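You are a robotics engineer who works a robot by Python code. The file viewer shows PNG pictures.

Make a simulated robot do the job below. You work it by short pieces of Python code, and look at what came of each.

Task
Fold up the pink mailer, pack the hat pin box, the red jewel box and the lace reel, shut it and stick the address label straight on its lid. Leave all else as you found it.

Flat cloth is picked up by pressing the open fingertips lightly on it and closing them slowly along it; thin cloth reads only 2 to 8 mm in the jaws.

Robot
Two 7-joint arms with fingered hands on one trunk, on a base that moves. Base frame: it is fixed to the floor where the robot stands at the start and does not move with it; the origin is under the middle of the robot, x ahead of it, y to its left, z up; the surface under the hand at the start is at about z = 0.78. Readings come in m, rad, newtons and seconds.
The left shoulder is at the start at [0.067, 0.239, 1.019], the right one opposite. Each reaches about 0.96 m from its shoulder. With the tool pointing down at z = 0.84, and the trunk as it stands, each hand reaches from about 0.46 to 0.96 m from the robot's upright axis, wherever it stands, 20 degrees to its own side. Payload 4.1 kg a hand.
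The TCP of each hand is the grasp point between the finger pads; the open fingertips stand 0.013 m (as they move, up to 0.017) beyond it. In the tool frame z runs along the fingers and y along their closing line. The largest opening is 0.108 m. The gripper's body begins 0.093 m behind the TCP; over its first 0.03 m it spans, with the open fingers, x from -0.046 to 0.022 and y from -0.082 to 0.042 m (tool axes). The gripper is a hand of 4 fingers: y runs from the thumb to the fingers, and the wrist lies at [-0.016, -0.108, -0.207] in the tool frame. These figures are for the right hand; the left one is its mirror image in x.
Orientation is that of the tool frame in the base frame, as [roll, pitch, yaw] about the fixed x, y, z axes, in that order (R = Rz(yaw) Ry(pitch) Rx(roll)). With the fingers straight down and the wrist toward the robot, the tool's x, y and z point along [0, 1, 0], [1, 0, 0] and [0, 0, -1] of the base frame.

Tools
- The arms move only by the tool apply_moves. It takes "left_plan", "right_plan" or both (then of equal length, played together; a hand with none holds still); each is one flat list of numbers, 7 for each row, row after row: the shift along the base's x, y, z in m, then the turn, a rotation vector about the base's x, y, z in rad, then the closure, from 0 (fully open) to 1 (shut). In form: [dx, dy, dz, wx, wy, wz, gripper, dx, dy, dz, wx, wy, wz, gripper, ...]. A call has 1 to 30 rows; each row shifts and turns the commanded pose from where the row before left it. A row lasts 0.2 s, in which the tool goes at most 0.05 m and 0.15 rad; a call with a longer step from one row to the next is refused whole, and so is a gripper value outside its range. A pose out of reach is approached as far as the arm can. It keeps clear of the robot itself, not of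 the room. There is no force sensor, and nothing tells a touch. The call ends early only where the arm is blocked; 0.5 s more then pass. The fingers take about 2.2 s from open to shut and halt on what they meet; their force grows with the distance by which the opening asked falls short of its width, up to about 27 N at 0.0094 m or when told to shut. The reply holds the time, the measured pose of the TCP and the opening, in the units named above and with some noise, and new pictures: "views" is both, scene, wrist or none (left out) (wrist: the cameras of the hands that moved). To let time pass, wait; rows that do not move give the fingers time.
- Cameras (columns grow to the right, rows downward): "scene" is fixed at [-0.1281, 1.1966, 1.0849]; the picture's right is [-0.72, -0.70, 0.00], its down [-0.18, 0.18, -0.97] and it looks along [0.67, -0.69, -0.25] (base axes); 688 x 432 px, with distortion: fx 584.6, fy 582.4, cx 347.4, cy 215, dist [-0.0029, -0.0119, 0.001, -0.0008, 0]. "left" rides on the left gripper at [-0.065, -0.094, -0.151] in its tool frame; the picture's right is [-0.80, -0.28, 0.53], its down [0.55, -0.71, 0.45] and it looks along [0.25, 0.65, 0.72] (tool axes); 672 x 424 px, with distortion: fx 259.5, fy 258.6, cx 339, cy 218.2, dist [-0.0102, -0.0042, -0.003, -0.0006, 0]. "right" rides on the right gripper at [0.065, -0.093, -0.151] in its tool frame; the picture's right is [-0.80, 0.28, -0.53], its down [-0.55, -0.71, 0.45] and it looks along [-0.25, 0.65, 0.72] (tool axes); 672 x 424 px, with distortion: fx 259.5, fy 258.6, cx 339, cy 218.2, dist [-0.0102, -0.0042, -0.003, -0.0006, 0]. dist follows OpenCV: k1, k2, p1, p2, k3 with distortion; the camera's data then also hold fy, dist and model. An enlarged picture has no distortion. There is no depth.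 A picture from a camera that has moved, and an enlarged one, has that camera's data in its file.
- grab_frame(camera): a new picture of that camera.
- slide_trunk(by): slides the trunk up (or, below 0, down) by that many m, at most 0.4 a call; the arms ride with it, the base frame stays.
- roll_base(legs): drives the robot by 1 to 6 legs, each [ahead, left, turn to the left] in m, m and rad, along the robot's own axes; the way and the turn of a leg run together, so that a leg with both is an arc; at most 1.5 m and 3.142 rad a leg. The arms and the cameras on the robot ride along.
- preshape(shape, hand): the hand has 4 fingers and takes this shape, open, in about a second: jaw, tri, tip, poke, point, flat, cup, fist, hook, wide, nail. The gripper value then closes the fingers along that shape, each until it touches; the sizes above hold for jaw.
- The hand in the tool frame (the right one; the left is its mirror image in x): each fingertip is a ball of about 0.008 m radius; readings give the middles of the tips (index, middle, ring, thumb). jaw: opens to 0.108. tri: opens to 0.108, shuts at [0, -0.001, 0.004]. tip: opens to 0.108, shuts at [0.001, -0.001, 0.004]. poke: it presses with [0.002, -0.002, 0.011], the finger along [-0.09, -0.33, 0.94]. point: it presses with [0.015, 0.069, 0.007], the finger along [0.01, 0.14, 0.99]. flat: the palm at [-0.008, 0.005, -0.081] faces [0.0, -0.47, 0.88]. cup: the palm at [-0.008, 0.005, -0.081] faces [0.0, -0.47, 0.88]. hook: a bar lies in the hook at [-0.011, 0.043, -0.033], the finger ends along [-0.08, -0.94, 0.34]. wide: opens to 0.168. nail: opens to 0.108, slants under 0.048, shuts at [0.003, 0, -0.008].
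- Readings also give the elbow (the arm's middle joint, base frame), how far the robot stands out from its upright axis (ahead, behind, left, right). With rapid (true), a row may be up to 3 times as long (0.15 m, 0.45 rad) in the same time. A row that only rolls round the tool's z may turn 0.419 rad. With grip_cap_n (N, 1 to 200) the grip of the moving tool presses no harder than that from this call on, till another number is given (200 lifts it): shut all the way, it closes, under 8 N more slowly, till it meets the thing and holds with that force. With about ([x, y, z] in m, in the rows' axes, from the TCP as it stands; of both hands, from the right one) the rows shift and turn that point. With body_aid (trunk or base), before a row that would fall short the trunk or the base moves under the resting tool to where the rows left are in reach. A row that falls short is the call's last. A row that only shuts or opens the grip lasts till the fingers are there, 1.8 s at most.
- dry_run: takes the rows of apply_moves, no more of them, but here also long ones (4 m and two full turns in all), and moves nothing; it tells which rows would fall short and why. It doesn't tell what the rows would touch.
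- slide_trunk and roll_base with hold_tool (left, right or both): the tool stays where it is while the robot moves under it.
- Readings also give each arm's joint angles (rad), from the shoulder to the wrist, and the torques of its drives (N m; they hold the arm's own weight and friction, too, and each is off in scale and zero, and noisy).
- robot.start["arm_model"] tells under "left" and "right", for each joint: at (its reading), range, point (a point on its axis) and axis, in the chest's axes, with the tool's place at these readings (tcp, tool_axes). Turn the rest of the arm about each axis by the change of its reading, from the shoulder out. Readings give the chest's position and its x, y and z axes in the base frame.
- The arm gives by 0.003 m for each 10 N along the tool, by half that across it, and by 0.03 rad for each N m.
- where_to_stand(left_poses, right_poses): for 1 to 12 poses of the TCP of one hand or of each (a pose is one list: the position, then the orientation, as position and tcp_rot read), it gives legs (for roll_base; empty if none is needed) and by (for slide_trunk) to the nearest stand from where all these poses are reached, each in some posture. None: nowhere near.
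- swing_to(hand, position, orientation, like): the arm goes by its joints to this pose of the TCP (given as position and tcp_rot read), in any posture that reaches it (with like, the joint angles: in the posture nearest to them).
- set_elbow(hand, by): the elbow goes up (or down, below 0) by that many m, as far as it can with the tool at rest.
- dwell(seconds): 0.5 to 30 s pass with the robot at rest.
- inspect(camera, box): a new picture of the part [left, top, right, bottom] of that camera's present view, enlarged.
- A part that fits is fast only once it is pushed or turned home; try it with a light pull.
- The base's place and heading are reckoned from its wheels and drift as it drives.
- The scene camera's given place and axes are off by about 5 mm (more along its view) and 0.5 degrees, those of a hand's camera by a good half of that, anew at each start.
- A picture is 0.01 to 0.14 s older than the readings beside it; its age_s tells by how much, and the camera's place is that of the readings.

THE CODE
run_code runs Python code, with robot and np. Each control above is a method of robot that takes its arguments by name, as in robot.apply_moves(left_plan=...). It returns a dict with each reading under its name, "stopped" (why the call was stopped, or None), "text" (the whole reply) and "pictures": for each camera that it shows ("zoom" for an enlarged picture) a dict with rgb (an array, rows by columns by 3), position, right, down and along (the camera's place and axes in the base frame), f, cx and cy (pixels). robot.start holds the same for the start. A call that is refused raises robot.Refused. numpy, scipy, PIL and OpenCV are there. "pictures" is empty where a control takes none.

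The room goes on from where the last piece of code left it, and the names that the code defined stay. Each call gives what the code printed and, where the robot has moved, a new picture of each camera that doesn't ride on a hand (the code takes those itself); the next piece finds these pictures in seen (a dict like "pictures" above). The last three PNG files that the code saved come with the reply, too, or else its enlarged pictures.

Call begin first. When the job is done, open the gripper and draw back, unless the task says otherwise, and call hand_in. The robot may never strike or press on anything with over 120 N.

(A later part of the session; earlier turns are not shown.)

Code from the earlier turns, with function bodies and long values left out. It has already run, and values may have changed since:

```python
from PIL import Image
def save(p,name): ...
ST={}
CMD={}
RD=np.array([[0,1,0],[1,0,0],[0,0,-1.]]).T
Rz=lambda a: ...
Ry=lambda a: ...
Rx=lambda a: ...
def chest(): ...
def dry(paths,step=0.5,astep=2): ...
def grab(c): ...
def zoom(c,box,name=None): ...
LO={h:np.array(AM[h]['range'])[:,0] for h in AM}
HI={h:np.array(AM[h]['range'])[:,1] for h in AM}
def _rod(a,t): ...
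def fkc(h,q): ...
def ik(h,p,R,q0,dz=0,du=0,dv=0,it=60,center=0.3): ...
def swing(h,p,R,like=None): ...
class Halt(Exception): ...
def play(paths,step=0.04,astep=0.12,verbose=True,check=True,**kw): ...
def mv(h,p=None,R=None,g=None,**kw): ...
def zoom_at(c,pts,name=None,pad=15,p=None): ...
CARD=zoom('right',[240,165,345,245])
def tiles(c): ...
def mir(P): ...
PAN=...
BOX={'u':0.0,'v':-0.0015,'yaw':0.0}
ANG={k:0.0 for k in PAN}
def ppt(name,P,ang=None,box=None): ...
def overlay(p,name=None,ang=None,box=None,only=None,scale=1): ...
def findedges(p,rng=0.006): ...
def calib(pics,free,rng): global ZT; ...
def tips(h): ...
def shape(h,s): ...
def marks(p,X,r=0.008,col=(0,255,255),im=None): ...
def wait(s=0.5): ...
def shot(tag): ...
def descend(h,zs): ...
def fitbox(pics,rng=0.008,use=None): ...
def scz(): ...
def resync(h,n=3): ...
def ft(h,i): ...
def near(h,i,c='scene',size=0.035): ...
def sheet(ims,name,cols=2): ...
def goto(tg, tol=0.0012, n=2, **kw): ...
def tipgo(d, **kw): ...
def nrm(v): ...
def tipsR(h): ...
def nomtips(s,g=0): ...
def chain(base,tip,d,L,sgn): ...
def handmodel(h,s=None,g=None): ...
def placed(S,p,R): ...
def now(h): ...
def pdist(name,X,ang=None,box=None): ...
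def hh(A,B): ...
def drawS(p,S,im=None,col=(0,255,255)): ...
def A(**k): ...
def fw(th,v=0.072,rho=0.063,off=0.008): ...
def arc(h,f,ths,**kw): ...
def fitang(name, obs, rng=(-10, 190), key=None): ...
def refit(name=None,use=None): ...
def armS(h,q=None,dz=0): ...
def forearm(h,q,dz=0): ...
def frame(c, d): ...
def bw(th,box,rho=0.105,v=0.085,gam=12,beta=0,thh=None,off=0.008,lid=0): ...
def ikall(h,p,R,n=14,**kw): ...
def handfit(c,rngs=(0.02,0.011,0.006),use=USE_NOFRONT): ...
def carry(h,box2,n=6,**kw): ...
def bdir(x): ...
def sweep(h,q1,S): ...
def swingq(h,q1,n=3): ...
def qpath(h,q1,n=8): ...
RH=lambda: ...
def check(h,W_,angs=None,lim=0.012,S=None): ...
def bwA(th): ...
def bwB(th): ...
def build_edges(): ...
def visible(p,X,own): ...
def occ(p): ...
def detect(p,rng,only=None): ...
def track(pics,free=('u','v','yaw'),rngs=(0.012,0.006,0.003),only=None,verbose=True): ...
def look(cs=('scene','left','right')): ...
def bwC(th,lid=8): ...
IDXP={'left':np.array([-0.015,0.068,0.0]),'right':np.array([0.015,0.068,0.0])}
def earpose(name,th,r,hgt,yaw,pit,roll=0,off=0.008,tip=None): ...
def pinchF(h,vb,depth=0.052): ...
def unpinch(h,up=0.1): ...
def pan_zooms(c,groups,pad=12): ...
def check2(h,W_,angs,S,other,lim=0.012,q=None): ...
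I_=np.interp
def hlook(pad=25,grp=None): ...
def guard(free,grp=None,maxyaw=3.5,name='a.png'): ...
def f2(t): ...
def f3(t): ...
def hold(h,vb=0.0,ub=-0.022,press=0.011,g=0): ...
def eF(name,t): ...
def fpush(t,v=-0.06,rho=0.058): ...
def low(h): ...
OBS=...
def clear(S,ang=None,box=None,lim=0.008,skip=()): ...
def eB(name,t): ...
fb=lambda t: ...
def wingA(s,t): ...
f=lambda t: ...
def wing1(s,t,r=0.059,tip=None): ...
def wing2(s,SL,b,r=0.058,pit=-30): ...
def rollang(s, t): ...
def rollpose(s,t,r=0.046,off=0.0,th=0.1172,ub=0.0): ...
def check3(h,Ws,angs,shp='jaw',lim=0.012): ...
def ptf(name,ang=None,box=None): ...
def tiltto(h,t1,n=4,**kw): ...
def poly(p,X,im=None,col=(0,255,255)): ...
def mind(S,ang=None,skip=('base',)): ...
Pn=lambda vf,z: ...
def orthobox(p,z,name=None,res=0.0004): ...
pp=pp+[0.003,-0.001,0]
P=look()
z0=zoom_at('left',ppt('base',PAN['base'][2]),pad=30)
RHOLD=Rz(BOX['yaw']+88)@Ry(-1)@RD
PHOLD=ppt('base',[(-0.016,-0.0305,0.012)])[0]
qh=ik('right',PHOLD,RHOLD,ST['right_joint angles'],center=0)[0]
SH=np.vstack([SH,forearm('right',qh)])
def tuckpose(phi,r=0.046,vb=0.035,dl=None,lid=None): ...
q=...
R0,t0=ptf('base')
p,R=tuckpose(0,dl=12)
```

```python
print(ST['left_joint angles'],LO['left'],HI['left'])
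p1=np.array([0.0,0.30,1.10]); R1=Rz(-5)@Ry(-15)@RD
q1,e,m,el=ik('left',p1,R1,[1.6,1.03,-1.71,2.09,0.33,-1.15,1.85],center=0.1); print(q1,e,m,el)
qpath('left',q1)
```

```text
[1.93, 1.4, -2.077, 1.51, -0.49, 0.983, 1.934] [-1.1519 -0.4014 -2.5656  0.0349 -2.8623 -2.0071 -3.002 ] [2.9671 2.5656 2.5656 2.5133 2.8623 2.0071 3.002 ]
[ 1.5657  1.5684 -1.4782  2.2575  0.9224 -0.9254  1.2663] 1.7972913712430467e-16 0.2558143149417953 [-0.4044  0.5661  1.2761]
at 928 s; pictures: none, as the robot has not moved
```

```python
sweep('left',q1,handmodel('left'))
q0=np.array(ST['left_joint angles']); c,C=chest(); S=handmodel('left')
for f in np.linspace(0,1,9):
    q=q0*(1-f)+q1*f; P_,T,_,_=fkc('left',q); X=np.vstack([placed(S,c+C@P_,C@T),forearm('left',q)]); print(round(f,2),clear(X,lim=0.05))
```

```text
0.0 [-0.0242  0.2997  1.0818] minz 1.069 index tip~palm 245
0.12 [0.0041 0.2503 1.1128] minz 1.095 index tip~palm 243
0.25 [0.0291 0.2208 1.1479] minz 1.126 index tip~wrist 250
0.38 [0.0502 0.211  1.1771] minz 1.152 index tip~wrist 266
0.5 [0.0653 0.2174 1.1927] minz 1.166 index tip~wrist 288
0.62 [0.0711 0.2342 1.1907] minz 1.164 thumb tip~wrist 303
0.75 [0.0641 0.2559 1.1713] minz 1.146 thumb tip~palm 299
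0.88 [0.0409 0.2784 1.1388] minz 1.116 thumb tip~palm 287
1.0 [0.0001 0.3    1.1   ] minz 1.081 thumb tip~palm 274
0.0 []
0.12 []
0.25 []
0.38 []
0.5 []
0.62 []
0.75 []
0.88 []
1.0 []
at 928 s; pictures: none, as the robot has not moved
```

```python
swingq('left',q1,n=2); resync('left',n=1)
p,R=tuckpose(0,dl=12)
play({'left':[(p+[-0.01,0.05,0.075],R,0.62),(p+[0,0,0.06],R,0.62)]}); low('left')
goto({'left':(p+[0,0,0.003],R)},step=0.02); print(clear(now('left'),lim=0.015)); low('left')
P=look(); Z=pan_zooms('scene',[['tuck','lid']])
sheet([overlay(p_) for p_ in P+Z],'a.png')
```

```text
left swung [0.0657 0.2152 1.1919] [1.74, 1.485, -1.766, 1.862, 0.044, 0.051, 1.765] None
left swung [-0.0008  0.2997  1.1028] [1.52, 1.569, -1.414, 2.272, 0.923, -0.951, 1.264] None
left at [0.0949 0.1104 1.0968] err mm [ 0.5 -0.6 -0.7] rot [-0.001  0.001 -0.001] w 0.04
left elbow [-0.2269  0.4171  1.2785] lowest arm part over table 1.202 [1.696, 0.969, -1.44, 1.864, 1.094, -1.204, 1.335]
left at [0.0947 0.111  1.0414] err [0.4 0.  0.9]
[]
left elbow [-0.2232  0.4241  1.2445] lowest arm part over table 1.146 [1.6, 0.953, -1.463, 1.89, 0.972, -1.171, 1.395]
at 939 s; pictures: scene, a.png
```

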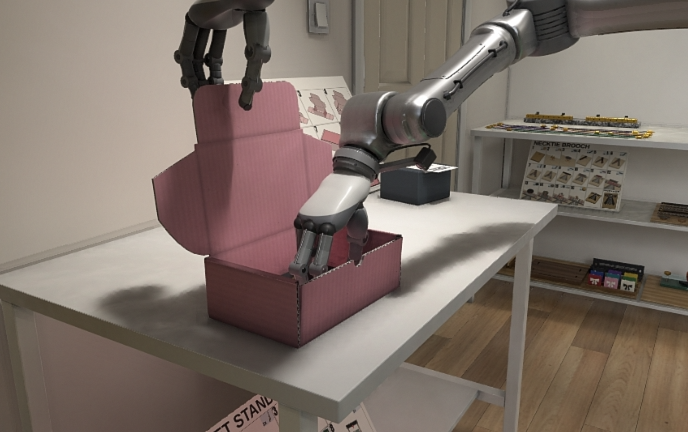

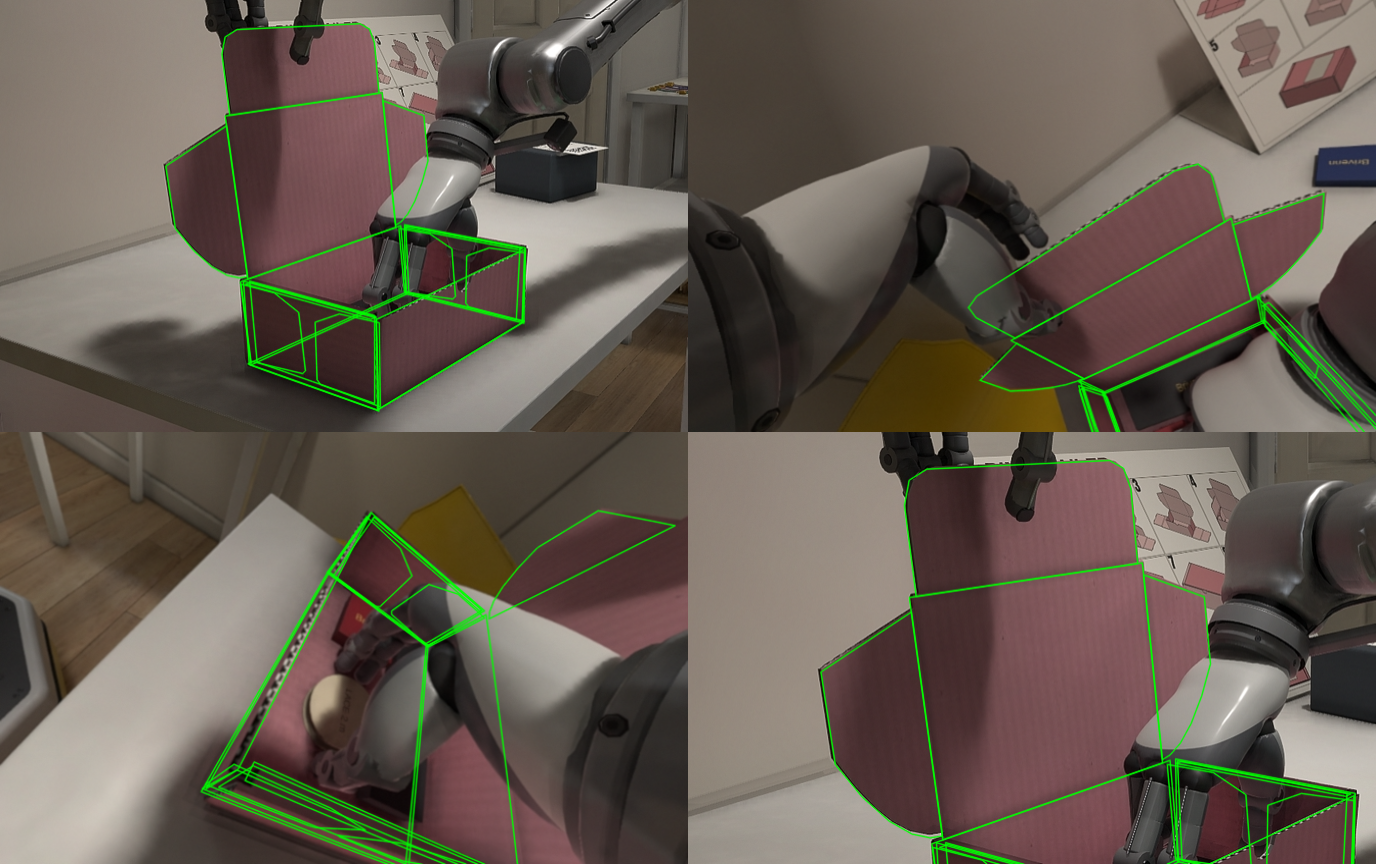

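```python
play({'left':[(None,None,0.85),(None,None,1.0)]},grip_cap_n=24); wait()
Rt,tt=ptf('tuck'); L=(tips('left')-tt)@Rt; print(L); rT=float(L[[0,1,3],0].mean()-0.2778); print(rT)
TK0=ANG['tuck']
play({'left':[(*tuckpose(f,r=rT),None) for f in (6,15,25,33,40)]},step=0.008,astep=0.08); wait()
ANG['tuck']=40
P=look(); Z=pan_zooms('scene',[['tuck','lid']])
track(P+Z,free=('lid','tuck'),rngs=(0.012,0.008,0.004),only=['flL','flR','tuck'])
sheet([overlay(p_) for p_ in P+Z],'a.png'); low('left')
```

```text
left at [0.0949 0.11   1.0408] err mm [ 0.5 -1.   0.3] rot [-0.002 -0.    -0.005] w 0.0009
[[ 0.3277  0.0208 -0.007 ]
 [ 0.3277  0.043  -0.0073]
 [ 0.3313  0.0606 -0.0093]
 [ 0.3256  0.033   0.005 ]]
0.04916051730594617
left at [0.0569 0.1144 1.0363] err mm [-2.5  1.4  3.6] rot [ 0.002 -0.002 -0.005] w 0.0008
n 116 med 0.62 {'lid': 2.8, 'tuck': 26.2} {'tuck': 35, 'flL': 77, 'flR': 2}
left elbow [-0.2441  0.4692  1.139 ] lowest arm part over table 0.977 [1.283, 0.993, -1.562, 2.138, -0.262, -1.365, 1.89]
at 945 s; pictures: scene, a.png
```

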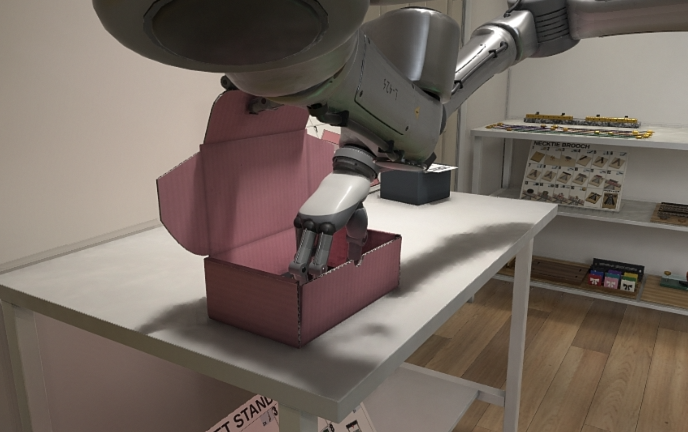

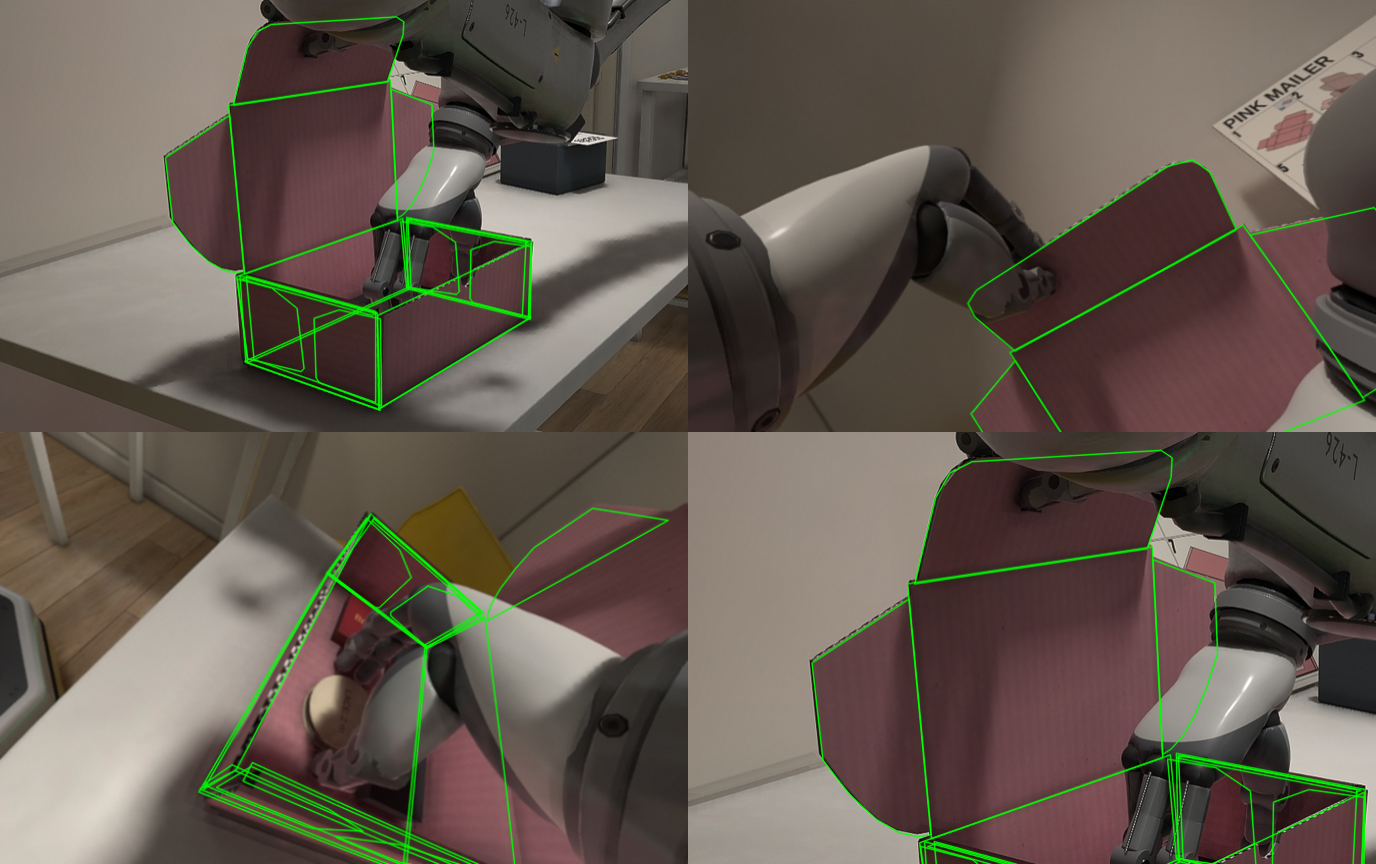

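```python
play({'left':[(*tuckpose(f,r=rT,lid=-0.9,dl=d),None) for f,d in ((47,13),(55,9),(62,5),(70,0))]},step=0.007,astep=0.08); wait()
ANG.update(tuck=66,lid=0)
P=look(); Z=pan_zooms('left',[['tuck','lid']])
track(P+Z,free=('lid','tuck'),rngs=(0.012,0.008,0.004),only=['flL','flR','tuck'])
sheet([overlay(p_) for p_ in P+Z],'a.png'); low('left'); Rt,tt=ptf('tuck'); print((tips('left')-tt)@Rt)
```

```text
left at [0.0396 0.1161 1.0163] err mm [-2.4  2.   3.3] rot [ 0.004 -0.003 -0.005] w 0.0009
n 114 med 0.20 {'lid': 1.6, 'tuck': 63.8} {'flL': 51, 'tuck': 59, 'flR': 2}
left elbow [-0.2511  0.4643  1.0936] lowest arm part over table 0.904 [1.159, 0.939, -1.621, 2.059, -0.658, -1.468, 1.998]
[[ 0.3247  0.0288 -0.0093]
 [ 0.3248  0.0441 -0.0094]
 [ 0.3285  0.0618 -0.0093]
 [ 0.326   0.0325  0.0052]]
at 947 s; pictures: scene, a.png
```

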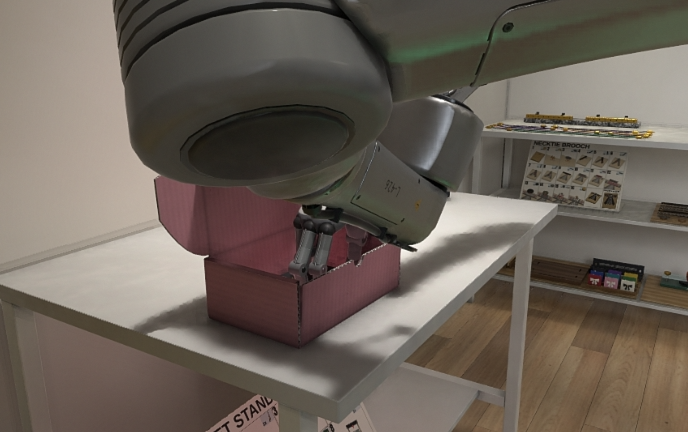

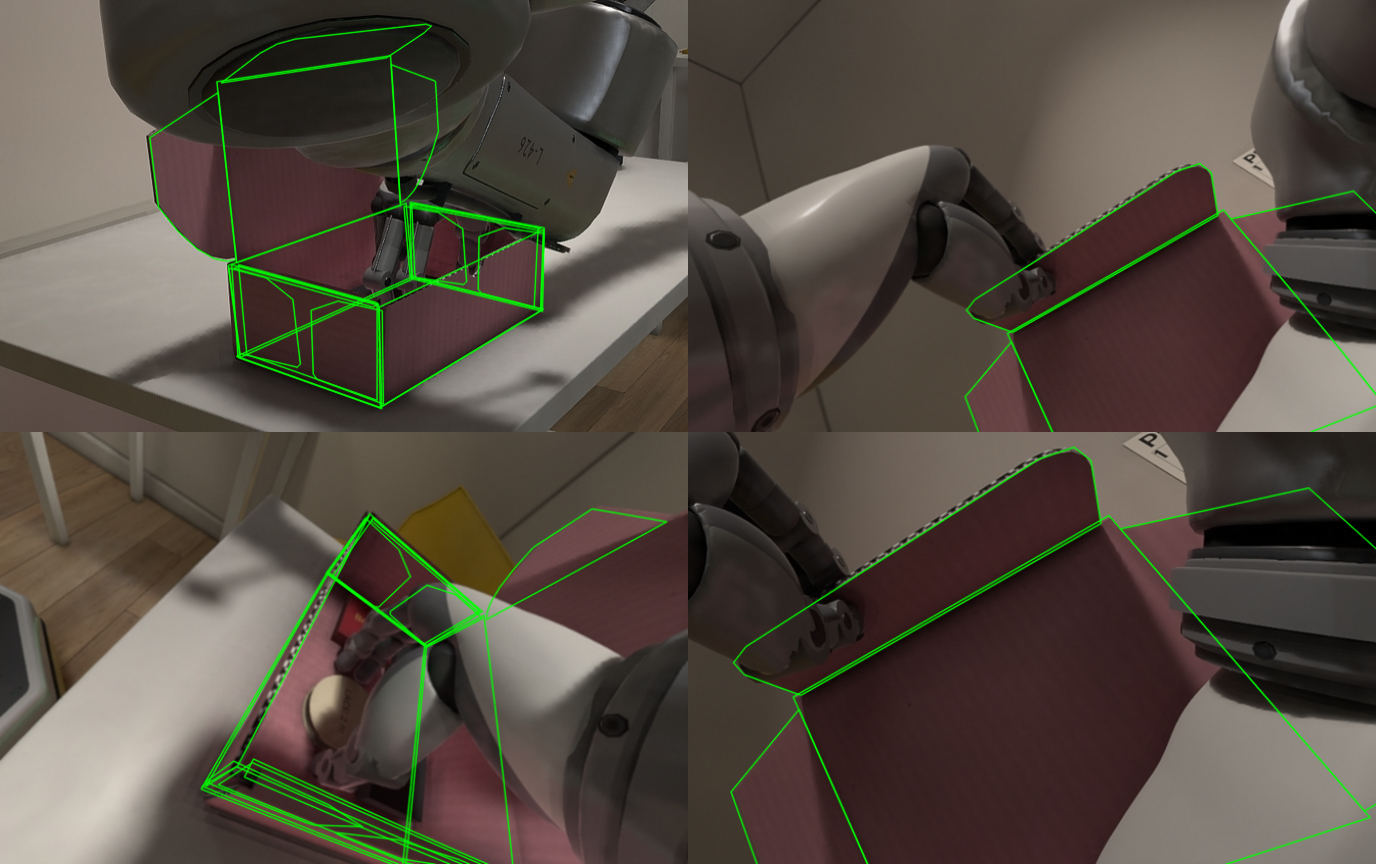

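```python
play({'left':[(*tuckpose(f,r=rT,lid=-2.8,dl=d),None) for f,d in ((79,-6),(87,-13),(94,-19),(100,-24))]},step=0.007,astep=0.08); wait()
ANG.update(tuck=95,lid=-1)
P=look(('left','right')); Z=pan_zooms('left',[['tuck','lid']])
track(P+Z,free=('lid','tuck'),rngs=(0.012,0.008,0.004),only=['flL','flR','tuck']); low('left')
im1=overlay(Z[0])
play({'left':[(*tuckpose(f,r=rT,lid=-1,dl=d),None) for f,d in ((85,-14),(72,-6),(60,0))]},step=0.012,astep=0.1); wait()
mv('left',g=0.62,verbose=False); wait()
p,R=CMD['left']; mv('left',p-R@[0,0,0.055],step=0.02); wait()
ANG.update(tuck=60,lid=-1)
P=look(); Z=pan_zooms('left',[['tuck','lid']])
track(P+Z,free=('lid','tuck'),rngs=(0.012,0.008,0.004),only=['flL','flR','tuck'])
sheet([im1]+[overlay(p_) for p_ in P[:1]+P[2:]+Z],'a.png'); low('left')
```

```text
left at [0.0396 0.1147 0.9938] err mm [-1.7  0.6  4.8] rot [ 0.    -0.015  0.005] w 0.0006
n 98 med 0.25 {'lid': -0.5, 'tuck': 94.9} {'tuck': 40, 'flL': 56}
left elbow [-0.2488  0.4547  1.0661] lowest arm part over table 0.865 [1.11, 0.894, -1.656, 1.972, -0.794, -1.508, 2.059]
left at [0.0452 0.1147 1.0203] err mm [-2.   0.9 -0.4] rot [ 0.005 -0.004 -0.004] w 0.0006
left at [0.003  0.117  1.0511] err mm [ 0.3  0.6 -1.9] rot [ 0.002 -0.004 -0.   ] w 0.0406
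n 140 med 0.48 {'lid': 0.3, 'tuck': 60.4} {'flL': 76, 'tuck': 58, 'flR': 4}
left elbow [-0.2545  0.4783  1.1276] lowest arm part over table 1.048 [1.244, 1.021, -1.562, 2.309, -0.367, -1.527, 1.859]
at 955 s; pictures: scene, a.png
```

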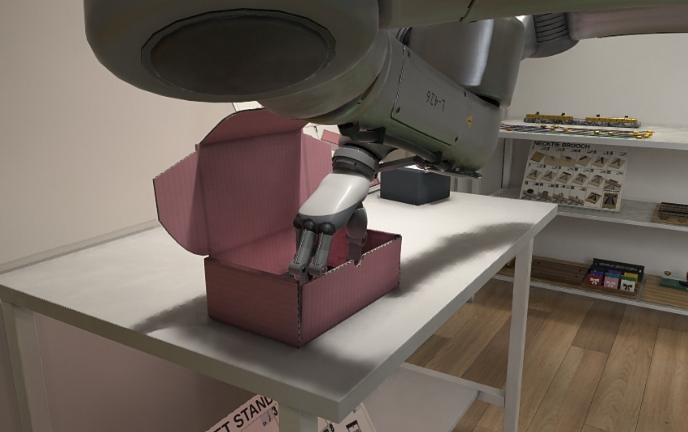

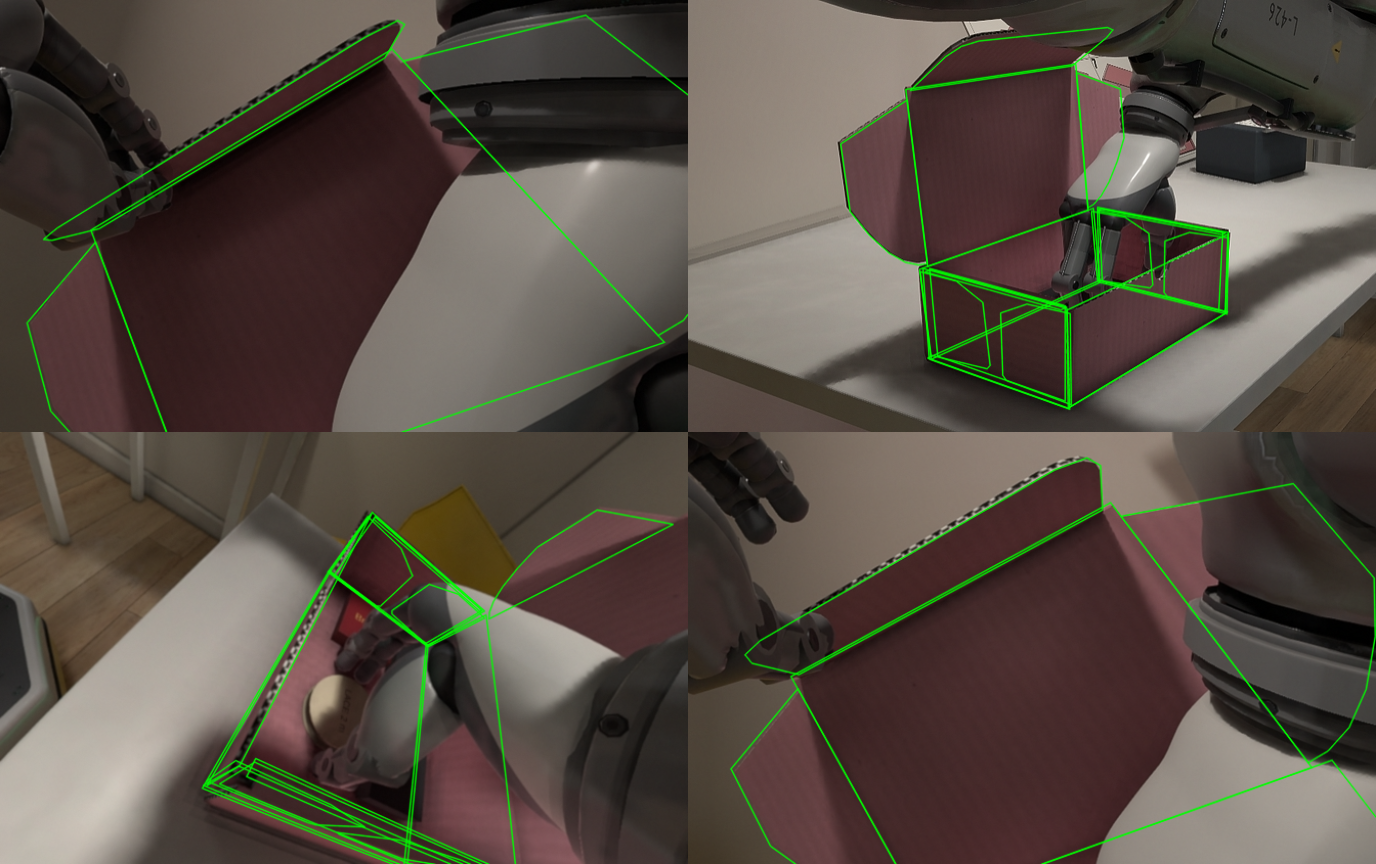

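```python
def flappose(s,phi,sv=0.064,r=None,a=50,psi=None,pit=0,off=0.0,ang=None):
    n='flL' if s>0 else 'flR'; h='left' if s>0 else 'right'
    r=I_(phi,[0,60,100],[0.054,0.047,0.044]) if r is None else r
    P_=ppt(n,[(0.1428+sv,s*(0.097+r),-0.011-off)],A(**{n:phi},**(ang or {})))[0]
    psi=I_(phi,[0,100],[-18,0]) if psi is None else psi
    R=Rz(BOX['yaw']+s*psi)@Ry(pit)@Rx(-s*a)@RD
    return P_-R@IDXP[h],R
S=handmodel('left','point',0); qc=np.array(ST['left_joint angles']); SR_=np.vstack([now('right'),forearm('right',None)])
for a,pit in ((40,0),(50,0),(60,0),(50,-15)):
    print('--',a,pit); q=qc
    for phi in (-10,0,30,60,80,100):
        p,R=flappose(1,phi,a=a,pit=pit); q,e,m,el=ik('left',p,R,q,center=0.1); X=np.vstack([placed(S,p,R),forearm('left',q)])
        print(phi,'e%.3f m%.2f'%(e,m),el,q,clear(X,A(flL=max(phi,0)),lim=0.012),hh(X,SR_))
```

```text
-- 40 0
-10 e0.000 m0.56 [-0.2973  0.5165  1.2003] [ 1.4429  1.2244 -2.0056  1.4165  0.1042  0.6019  2.2667] ['flL~index tip 9', 'flL~index 8', 'flL~thumb tip 11'] index tip~palm 151
0 e0.000 m0.64 [-0.3076  0.526   1.1932] [ 1.3936  1.2548 -1.927   1.4329  0.0128  0.6005  2.3245] ['flL~index tip -0', 'flL~index -1'] index tip~palm 149
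30 e0.000 m0.59 [-0.3346  0.5429  1.2116] [ 1.4316  1.3477 -1.9781  1.6619  0.0767  0.3932  2.3006] ['flL~index tip -0', 'flL~index 2'] index tip~palm 135
60 e0.000 m0.53 [-0.3489  0.5491  1.2265] [ 1.4853  1.3961 -2.0338  1.8937  0.3239  0.1486  2.1101] ['flL~index tip -0', 'flL~index 4'] index tip~palm 115
80 e0.000 m0.46 [-0.3593  0.5581  1.2112] [ 1.3745  1.4218 -1.8445  2.0565  0.6932 -0.0848  1.766 ] ['flL~index tip -0', 'flL~index 5'] index tip~palm 100
100 e0.000 m0.37 [-0.37    0.5688  1.1592] [ 1.073   1.3977 -1.4346  2.1388  0.7707 -0.3304  1.6733] ['flL~index tip -0', 'flL~index 5'] index tip~palm 85
-- 50 0
-10 e0.000 m0.69 [-0.2969  0.5195  1.1644] [ 1.3055  1.1976 -1.871   1.3257  0.1561  0.742   2.2843] ['flL~index tip 9', 'flL~index 9'] index tip~palm 151
0 e0.000 m0.70 [-0.3058  0.5269  1.1626] [ 1.2792  1.2242 -1.831   1.3545  0.116   0.7325  2.3026] ['flL~index tip -0', 'flL~index -0'] index tip~palm 149
30 e0.000 m0.73 [-0.337   0.5486  1.1791] [ 1.2802  1.3318 -1.84    1.6031  0.1878  0.5164  2.2521] ['flL~index tip -0', 'flL~index 3'] index tip~palm 135
60 e0.000 m0.68 [-0.3566  0.5595  1.189 ] [ 1.2809  1.3956 -1.8373  1.8358  0.3721  0.2781  2.1003] ['flL~index tip -0', 'flL~index 5'] index tip~palm 115
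80 e0.000 m0.53 [-0.3661  0.5655  1.182 ] [ 1.2162  1.4156 -1.729   1.986   0.6247  0.0867  1.8684] ['flL~index tip -0', 'flL~index 6'] index tip~palm 100
100 e0.000 m0.42 [-0.3801  0.5738  1.137 ] [ 0.9536  1.3881 -1.36    2.0887  0.7904 -0.1575  1.6883] ['flL~index tip -0', 'flL~index 6'] index tip~palm 85
-- 60 0
-10 e0.000 m0.68 [-0.2963  0.518   1.127 ] [ 1.1776  1.1531 -1.7412  1.231   0.1945  0.8759  2.3222] ['flL~index tip 9', 'flL~index 10'] index tip~palm 151
0 e0.000 m0.70 [-0.3028  0.5239  1.1326] [ 1.1821  1.18   -1.7566  1.2741  0.209   0.8625  2.3026] ['flL~index tip -0', 'flL~index 0'] index tip~palm 149
30 e0.000 m0.78 [-0.3365  0.5493  1.1496] [ 1.1623  1.2979 -1.7449  1.5427  0.2945  0.6407  2.2223] ['flL~index tip -0', 'flL~index 3'] index tip~palm 135
60 e0.000 m0.73 [-0.3601  0.5635  1.1566] [ 1.1258  1.3692 -1.7006  1.7817  0.4573  0.4063  2.0709] ['flL~index tip -0', 'flL~index 6'] index tip~palm 115
80 e0.000 m0.59 [-0.3713  0.5695  1.1505] [ 1.0607  1.3894 -1.6021  1.9264  0.6509  0.2328  1.886 ] ['flL~index tip -0', 'flL~index 7'] index tip~palm 100
100 e0.000 m0.47 [-0.3862  0.5752  1.115 ] [ 0.8569  1.3628 -1.3048  2.0397  0.8582  0.007   1.6652] ['flL~index tip -0', 'flL~index 7'] index tip~palm 85
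-- 50 -15
-10 e0.000 m0.84 [-0.3322  0.5354  1.0671] [ 0.887   1.148  -1.285   1.2889 -0.0643  0.7128  2.1641] ['flL~index tip 9', 'flL~index 6'] index tip~palm 151
0 e0.000 m0.95 [-0.3347  0.5421  1.0889] [ 0.9472  1.1978 -1.4158  1.3605  0.0879  0.6822  2.0541] ['flL~index tip -0', 'flL~index -2'] index tip~palm 149
30 e0.000 m0.89 [-0.3672  0.5645  1.1047] [ 0.8988  1.3039 -1.4092  1.6278  0.2524  0.4532  1.9083] ['flL~index tip -0', 'flL~index 2'] index tip~palm 135
60 e0.000 m0.66 [-0.3937  0.5765  1.0965] [ 0.7758  1.3424 -1.2716  1.8575  0.44    0.2007  1.7117] ['flL~index tip -0', 'flL~index 4'] index tip~palm 115
80 e0.000 m0.54 [-0.4102  0.5783  1.0675] [ 0.6262  1.3065 -1.0718  1.9771  0.5469  0.0068  1.5741] ['flL~index tip -0', 'flL~index 6'] index tip~palm 100
100 e0.000 m0.46 [-0.4227  0.5703  1.0225] [ 0.4841  1.2113 -0.8708  2.0521  0.5447 -0.1869  1.5201] ['flL~index tip -0', 'flL~index 6'] index tip~palm 85
at 955 s; pictures: none, as the robot has not moved
```

```python
FP=lambda s,phi,**k: flappose(s,phi,a=60,psi=I_(phi,[0,100],[-25,0]),**k)
mv('left',CMD['left'][0]+[-0.0,0.17,0.02],Rz(-5)@Ry(-35)@RD); shape('left','point'); mv('left',g=0.0,verbose=False)
p,R=FP(1,-12); pre=p+[0.01,0.07,0.05]
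q1,e,m,el=ik('left',pre,R,[1.18,1.15,-1.74,1.23,0.19,0.88,2.32],center=0.05); print(q1,e,m,el,ST['left_joint angles'])
def sweep2(h,q1,S=None,n=9,lim=0.05):
    q0=np.array(ST[h+'_joint angles']); c,C=chest(); S=handmodel(h) if S is None else S; o_='right' if h=='left' else 'left'; o=np.vstack([now(o_),forearm(o_,None)])
    for f in np.linspace(0,1,n):
        q=q0*(1-f)+q1*f; P_,T,_,_=fkc(h,q); X=np.vstack([placed(S,c+C@P_,C@T),forearm(h,q)]); print(round(f,2),c+C@P_,'minz %.3f'%(X[:,2]-X[:,3]).min(),hh(X,o),clear(X,lim=lim))
sweep2('left',q1)
```

```text
left at [0.0002 0.288  1.0749] err mm [-2.5  1.6  1.9] rot [ 0.002 -0.002  0.002] w 0.0406
[ 1.2196  1.0507 -1.7737  0.752   0.1371  1.3518  2.3946] 5.265115643964035e-16 0.6073402809077044 [-0.2692  0.4896  1.1219] [1.319, 1.593, -1.51, 2.347, 0.105, -0.88, 1.759]
0.0 [-0.0044  0.284   1.077 ] minz 1.074 camera~forearm 258 []
0.12 [0.0372 0.2765 1.0453] minz 1.052 thumb~palm 242 []
0.25 [0.0684 0.2736 1.0161] minz 1.030 thumb~palm 229 []
0.38 [0.0893 0.2752 0.9908] minz 1.007 thumb~palm 224 []
0.5 [0.1004 0.2809 0.9705] minz 0.984 thumb~palm 226 []
0.62 [0.1022 0.2904 0.956 ] minz 0.962 index tip~palm 228 []
0.75 [0.0955 0.3031 0.948 ] minz 0.947 index tip~palm 227 []
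0.88 [0.0813 0.3183 0.9471] minz 0.938 index tip~palm 227 []
1.0 [0.0605 0.3352 0.9534] minz 0.937 index tip~palm 228 []
at 959 s; pictures: scene
```

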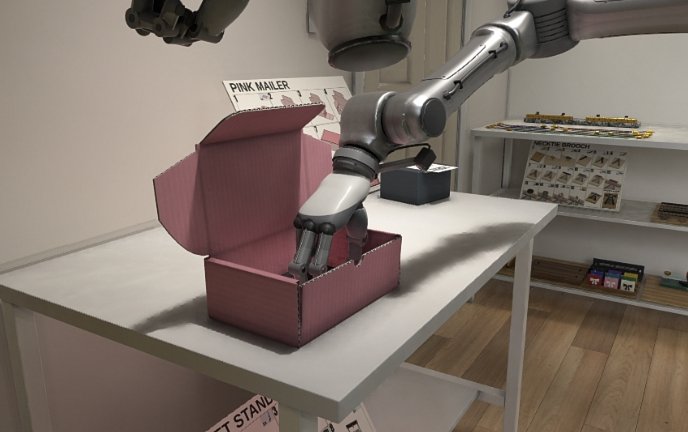

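```python
swingq('left',q1,n=2); resync('left',n=1)
play({'left':[(pre,R,None),(p+[0.005,0.03,0.015],R,None)]},step=0.03,verbose=False); goto({'left':(p,R)},step=0.02); low('left')
print(clear(now('left'),lim=0.02))
P=look(); Z=pan_zooms('scene',[['flL']],pad=30)
track(P+Z,free=('u','v','yaw','lid','flL'),rngs=(0.006,0.004,0.003),only=['flL','flR','tuck','F','SL','SR'])
sheet([overlay(p_) for p_ in P+Z],'a.png')
```

```text
left swung [0.1008 0.2811 0.9695] [1.281, 1.332, -1.658, 1.58, 0.159, 0.216, 2.037] None
left swung [0.061  0.3355 0.9563] [1.255, 1.093, -1.799, 0.831, 0.148, 1.316, 2.395] None
left at [0.0502 0.2642 0.9038] err [-0.2 -1.   0.4]
left elbow [-0.2767  0.5018  1.1141] lowest arm part over table 9.000 [1.201, 1.08, -1.747, 1.058, 0.12, 1.073, 2.354]
['flL~index tip 12', 'flL~index 14', 'flL~thumb tip 16', 'flL~thumb 19']
n 210 med 0.80 {'u': -0.0032, 'v': 0.0843, 'yaw': -2.7, 'lid': 1.6, 'flL': 1.5} {'flL': 45, 'SR': 22, 'F': 64, 'SL': 46, 'flR': 28}
at 967 s; pictures: scene, a.png
```

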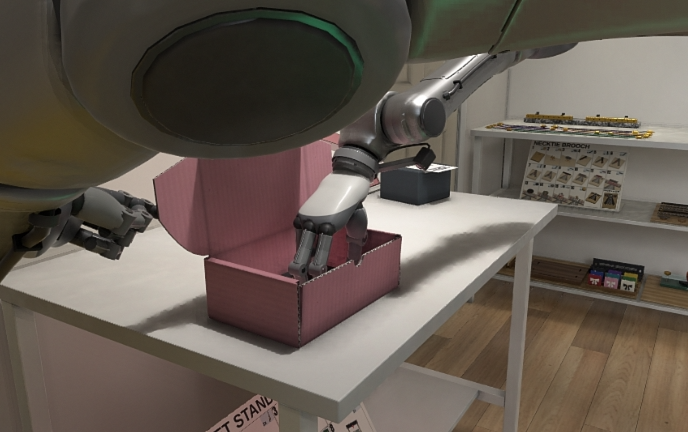

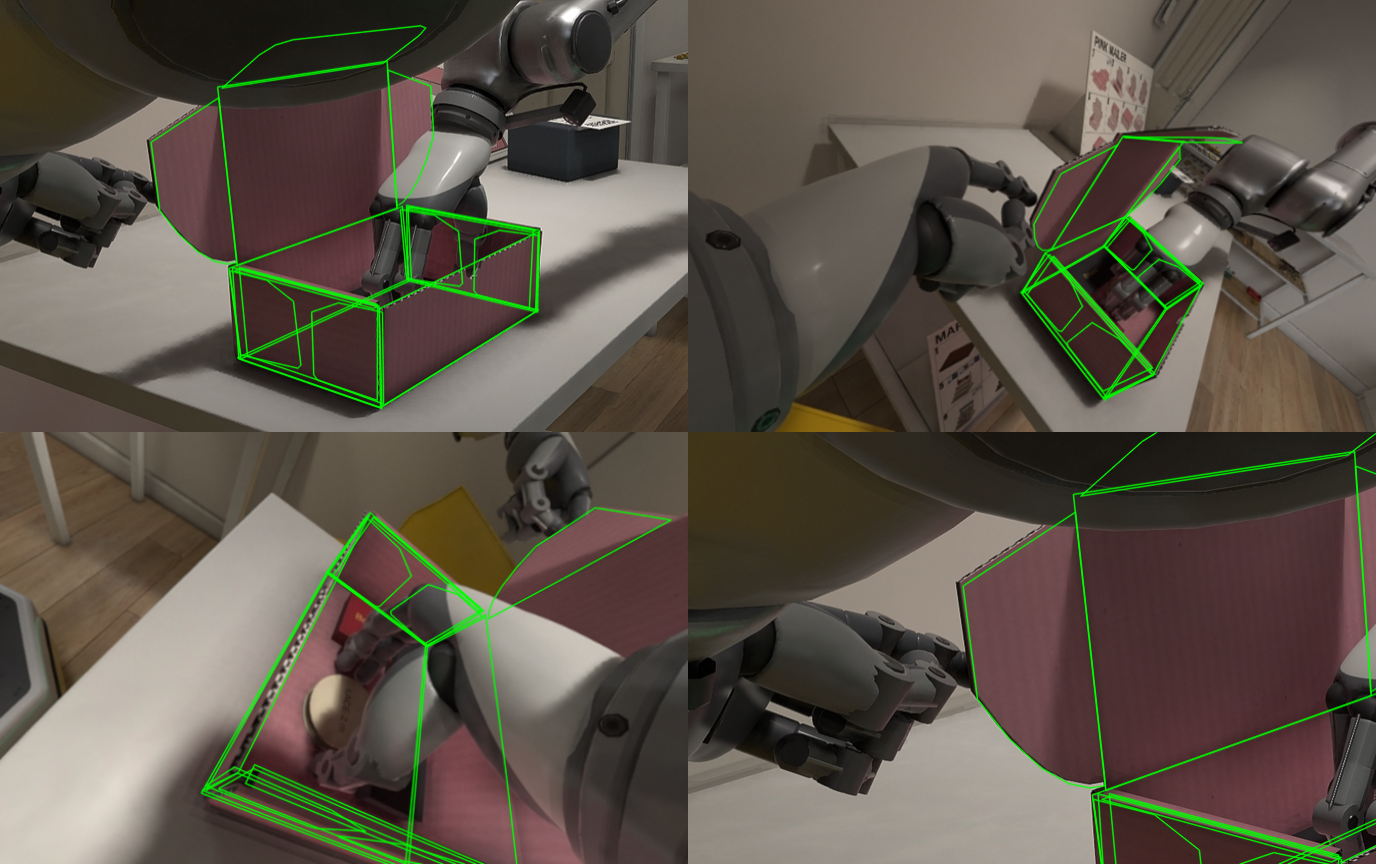

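```python
LA={'lid':0.0,'B':85.1}
play({'left':[(*FP(1,f,ang=LA),None) for f in (0,10,20,30,40,48)]},step=0.006); wait()
ANG.update(flL=38,lid=3)
P=look(); Z=pan_zooms('scene',[['flL']],pad=30)
track(P+Z,free=('lid','flL'),rngs=(0.012,0.008,0.004),only=['flL','flR','tuck'])
sheet([overlay(p_) for p_ in P+Z],'a.png'); Rt,tt=ptf('flL'); print((tips('left')[0]-tt)@Rt-[0.1428,0.097,0])
```

```text
left at [-0.007   0.2442  0.9092] err mm [0.7 0.5 1.7] rot [-0.001  0.007  0.004] w 0.1037
n 37 med 1.30 {'lid': 17.1, 'flL': 24.4} {'flL': 19, 'flR': 13, 'tuck': 3}
[ 0.0714  0.04   -0.01  ]
at 970 s; pictures: scene, a.png
```

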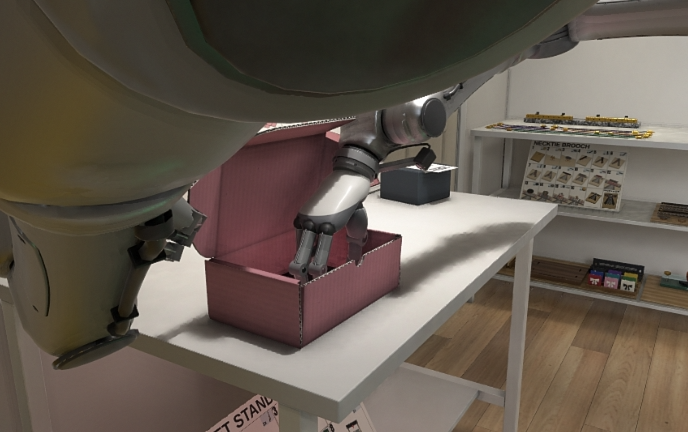

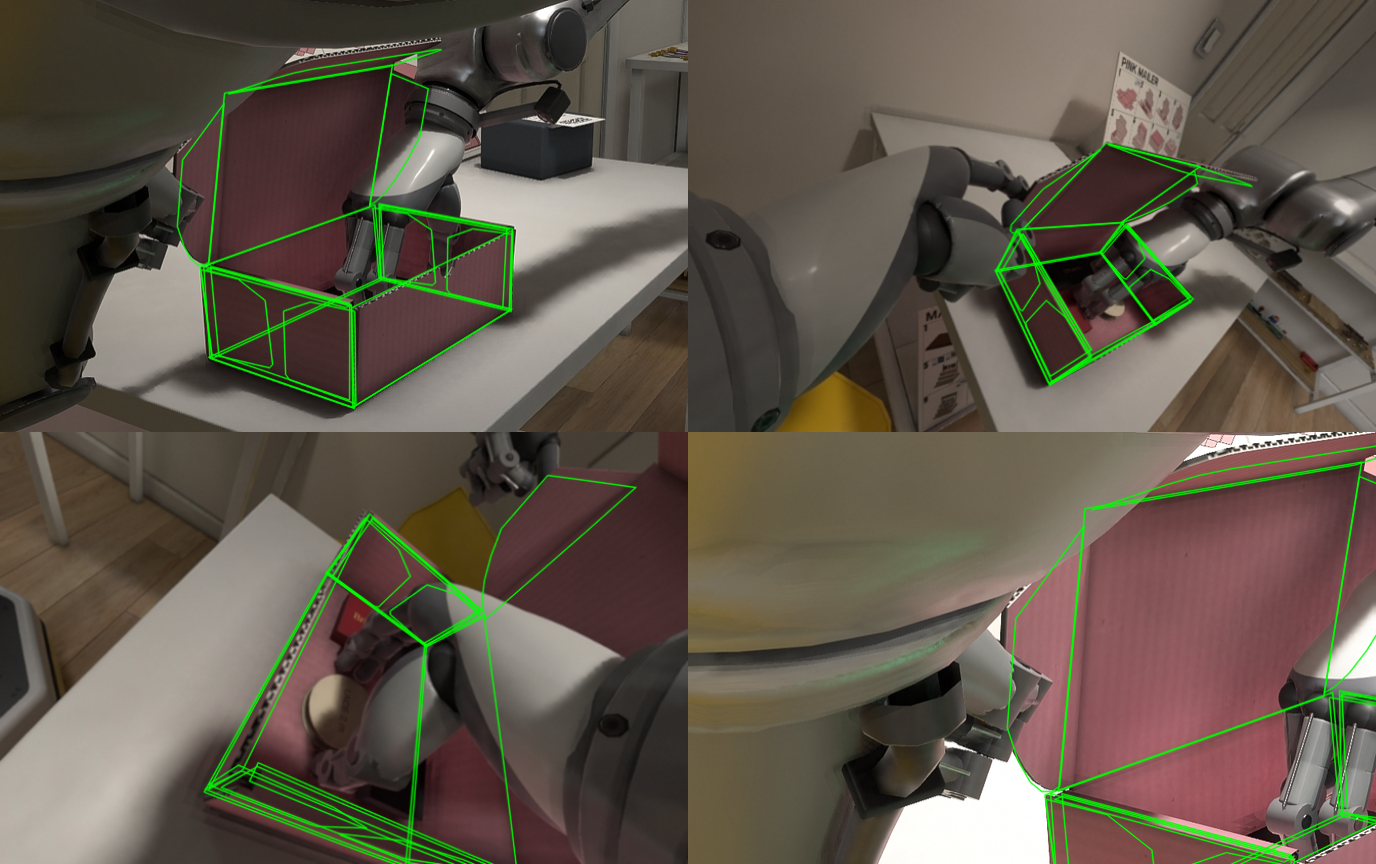

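```python
play({'left':[(*FP(1,f,ang=LA,r=r),None) for f,r in ((58,0.044),(68,0.041),(78,0.039))]},step=0.006); wait()
ANG.update(flL=70,lid=5)
P=look(); Z=pan_zooms('left',[['flL']],pad=30)
track(P+Z,free=('lid','flL'),rngs=(0.012,0.008,0.004),only=['flL','flR'])
sheet([overlay(p_) for p_ in P]+[Z[0]['rgb']],'a.png'); Rt,tt=ptf('flL'); print((tips('left')[0]-tt)@Rt-[0.1428,0.097,0])
```

```text
left at [-0.0162  0.2154  0.9097] err mm [1.9 1.9 1.6] rot [-0.004  0.004  0.007] w 0.0
n 13 med 0.55 {'lid': 10.7, 'flL': 52.2} {'flR': 2, 'flL': 9}
[ 0.0717  0.0291 -0.0033]
at 973 s; pictures: scene, a.png
```

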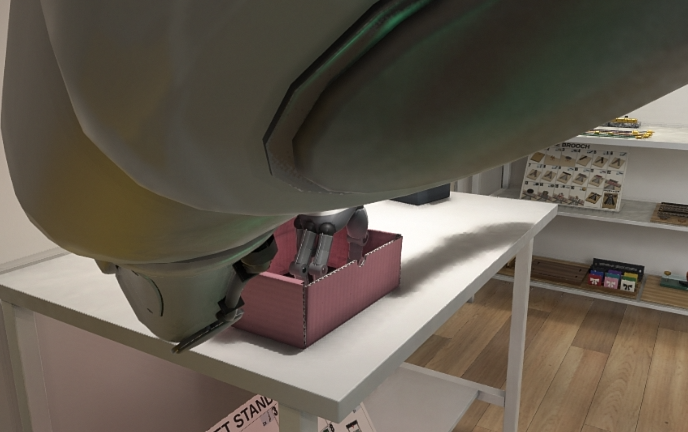

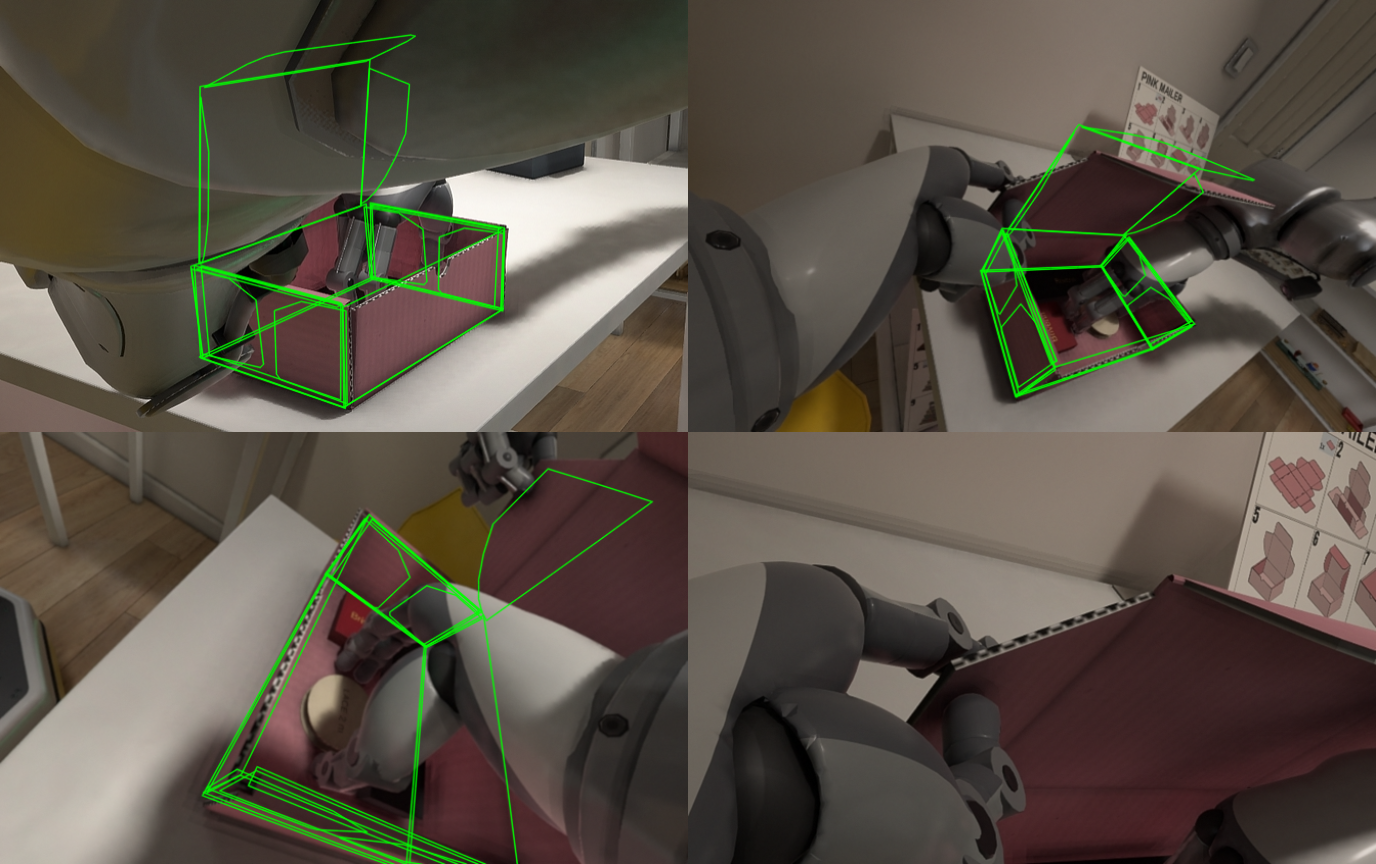

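```python
zl=Z[0]; sc=lambda x,y:((x)*672/688,(y)*424/432)
print('lid',fitang('lid',[(zl,'lid',(0.2778,0.097,-0.003),sc(1170-688,577-432))],rng=(-10,60)))
ANG['lid']=fitang('lid',[(zl,'lid',(0.2778,0.097,-0.003),sc(1170-688,577-432))],rng=(-10,60))[0]
print('flL',fitang('flL',[(zl,'flL',(0.248,0.1605,-0.0015),sc(953-688,667-432))],rng=(-10,100)))
play({'left':[(*FP(1,f,ang=LA,r=r),None) for f,r in ((68,0.041),(58,0.044),(45,0.048),(25,0.052),(0,0.054),(-12,0.054))]},step=0.012); wait()
ANG.update(flL=5,lid=3)
P=look(); Z=pan_zooms('left',[['flL','lid']],pad=10)
track(P+Z,free=('u','v','yaw','B','lid','flL','tuck'),rngs=(0.014,0.008,0.004),only=['flL','flR','tuck','F','SL','SR'])
sheet([overlay(p_) for p_ in P+Z],'a.png')
```

```text
lid (np.float64(25.0), np.float64(7.523204944342288))
flL (np.float64(20.0), np.float64(6.529637154789093))
left at [0.0506 0.2643 0.9034] err mm [ 1.1 -1.1  0.1] rot [0.004 0.007 0.002] w 0.1036
n 176 med 0.72 {'u': -0.0065, 'v': 0.0851, 'yaw': -1.1, 'B': 93.7, 'lid': 3.7, 'flL': -1.8, 'tuck': 23.8} {'flL': 48, 'SR': 16, 'F': 66, 'SL': 39}
at 977 s; pictures: scene, a.png
```

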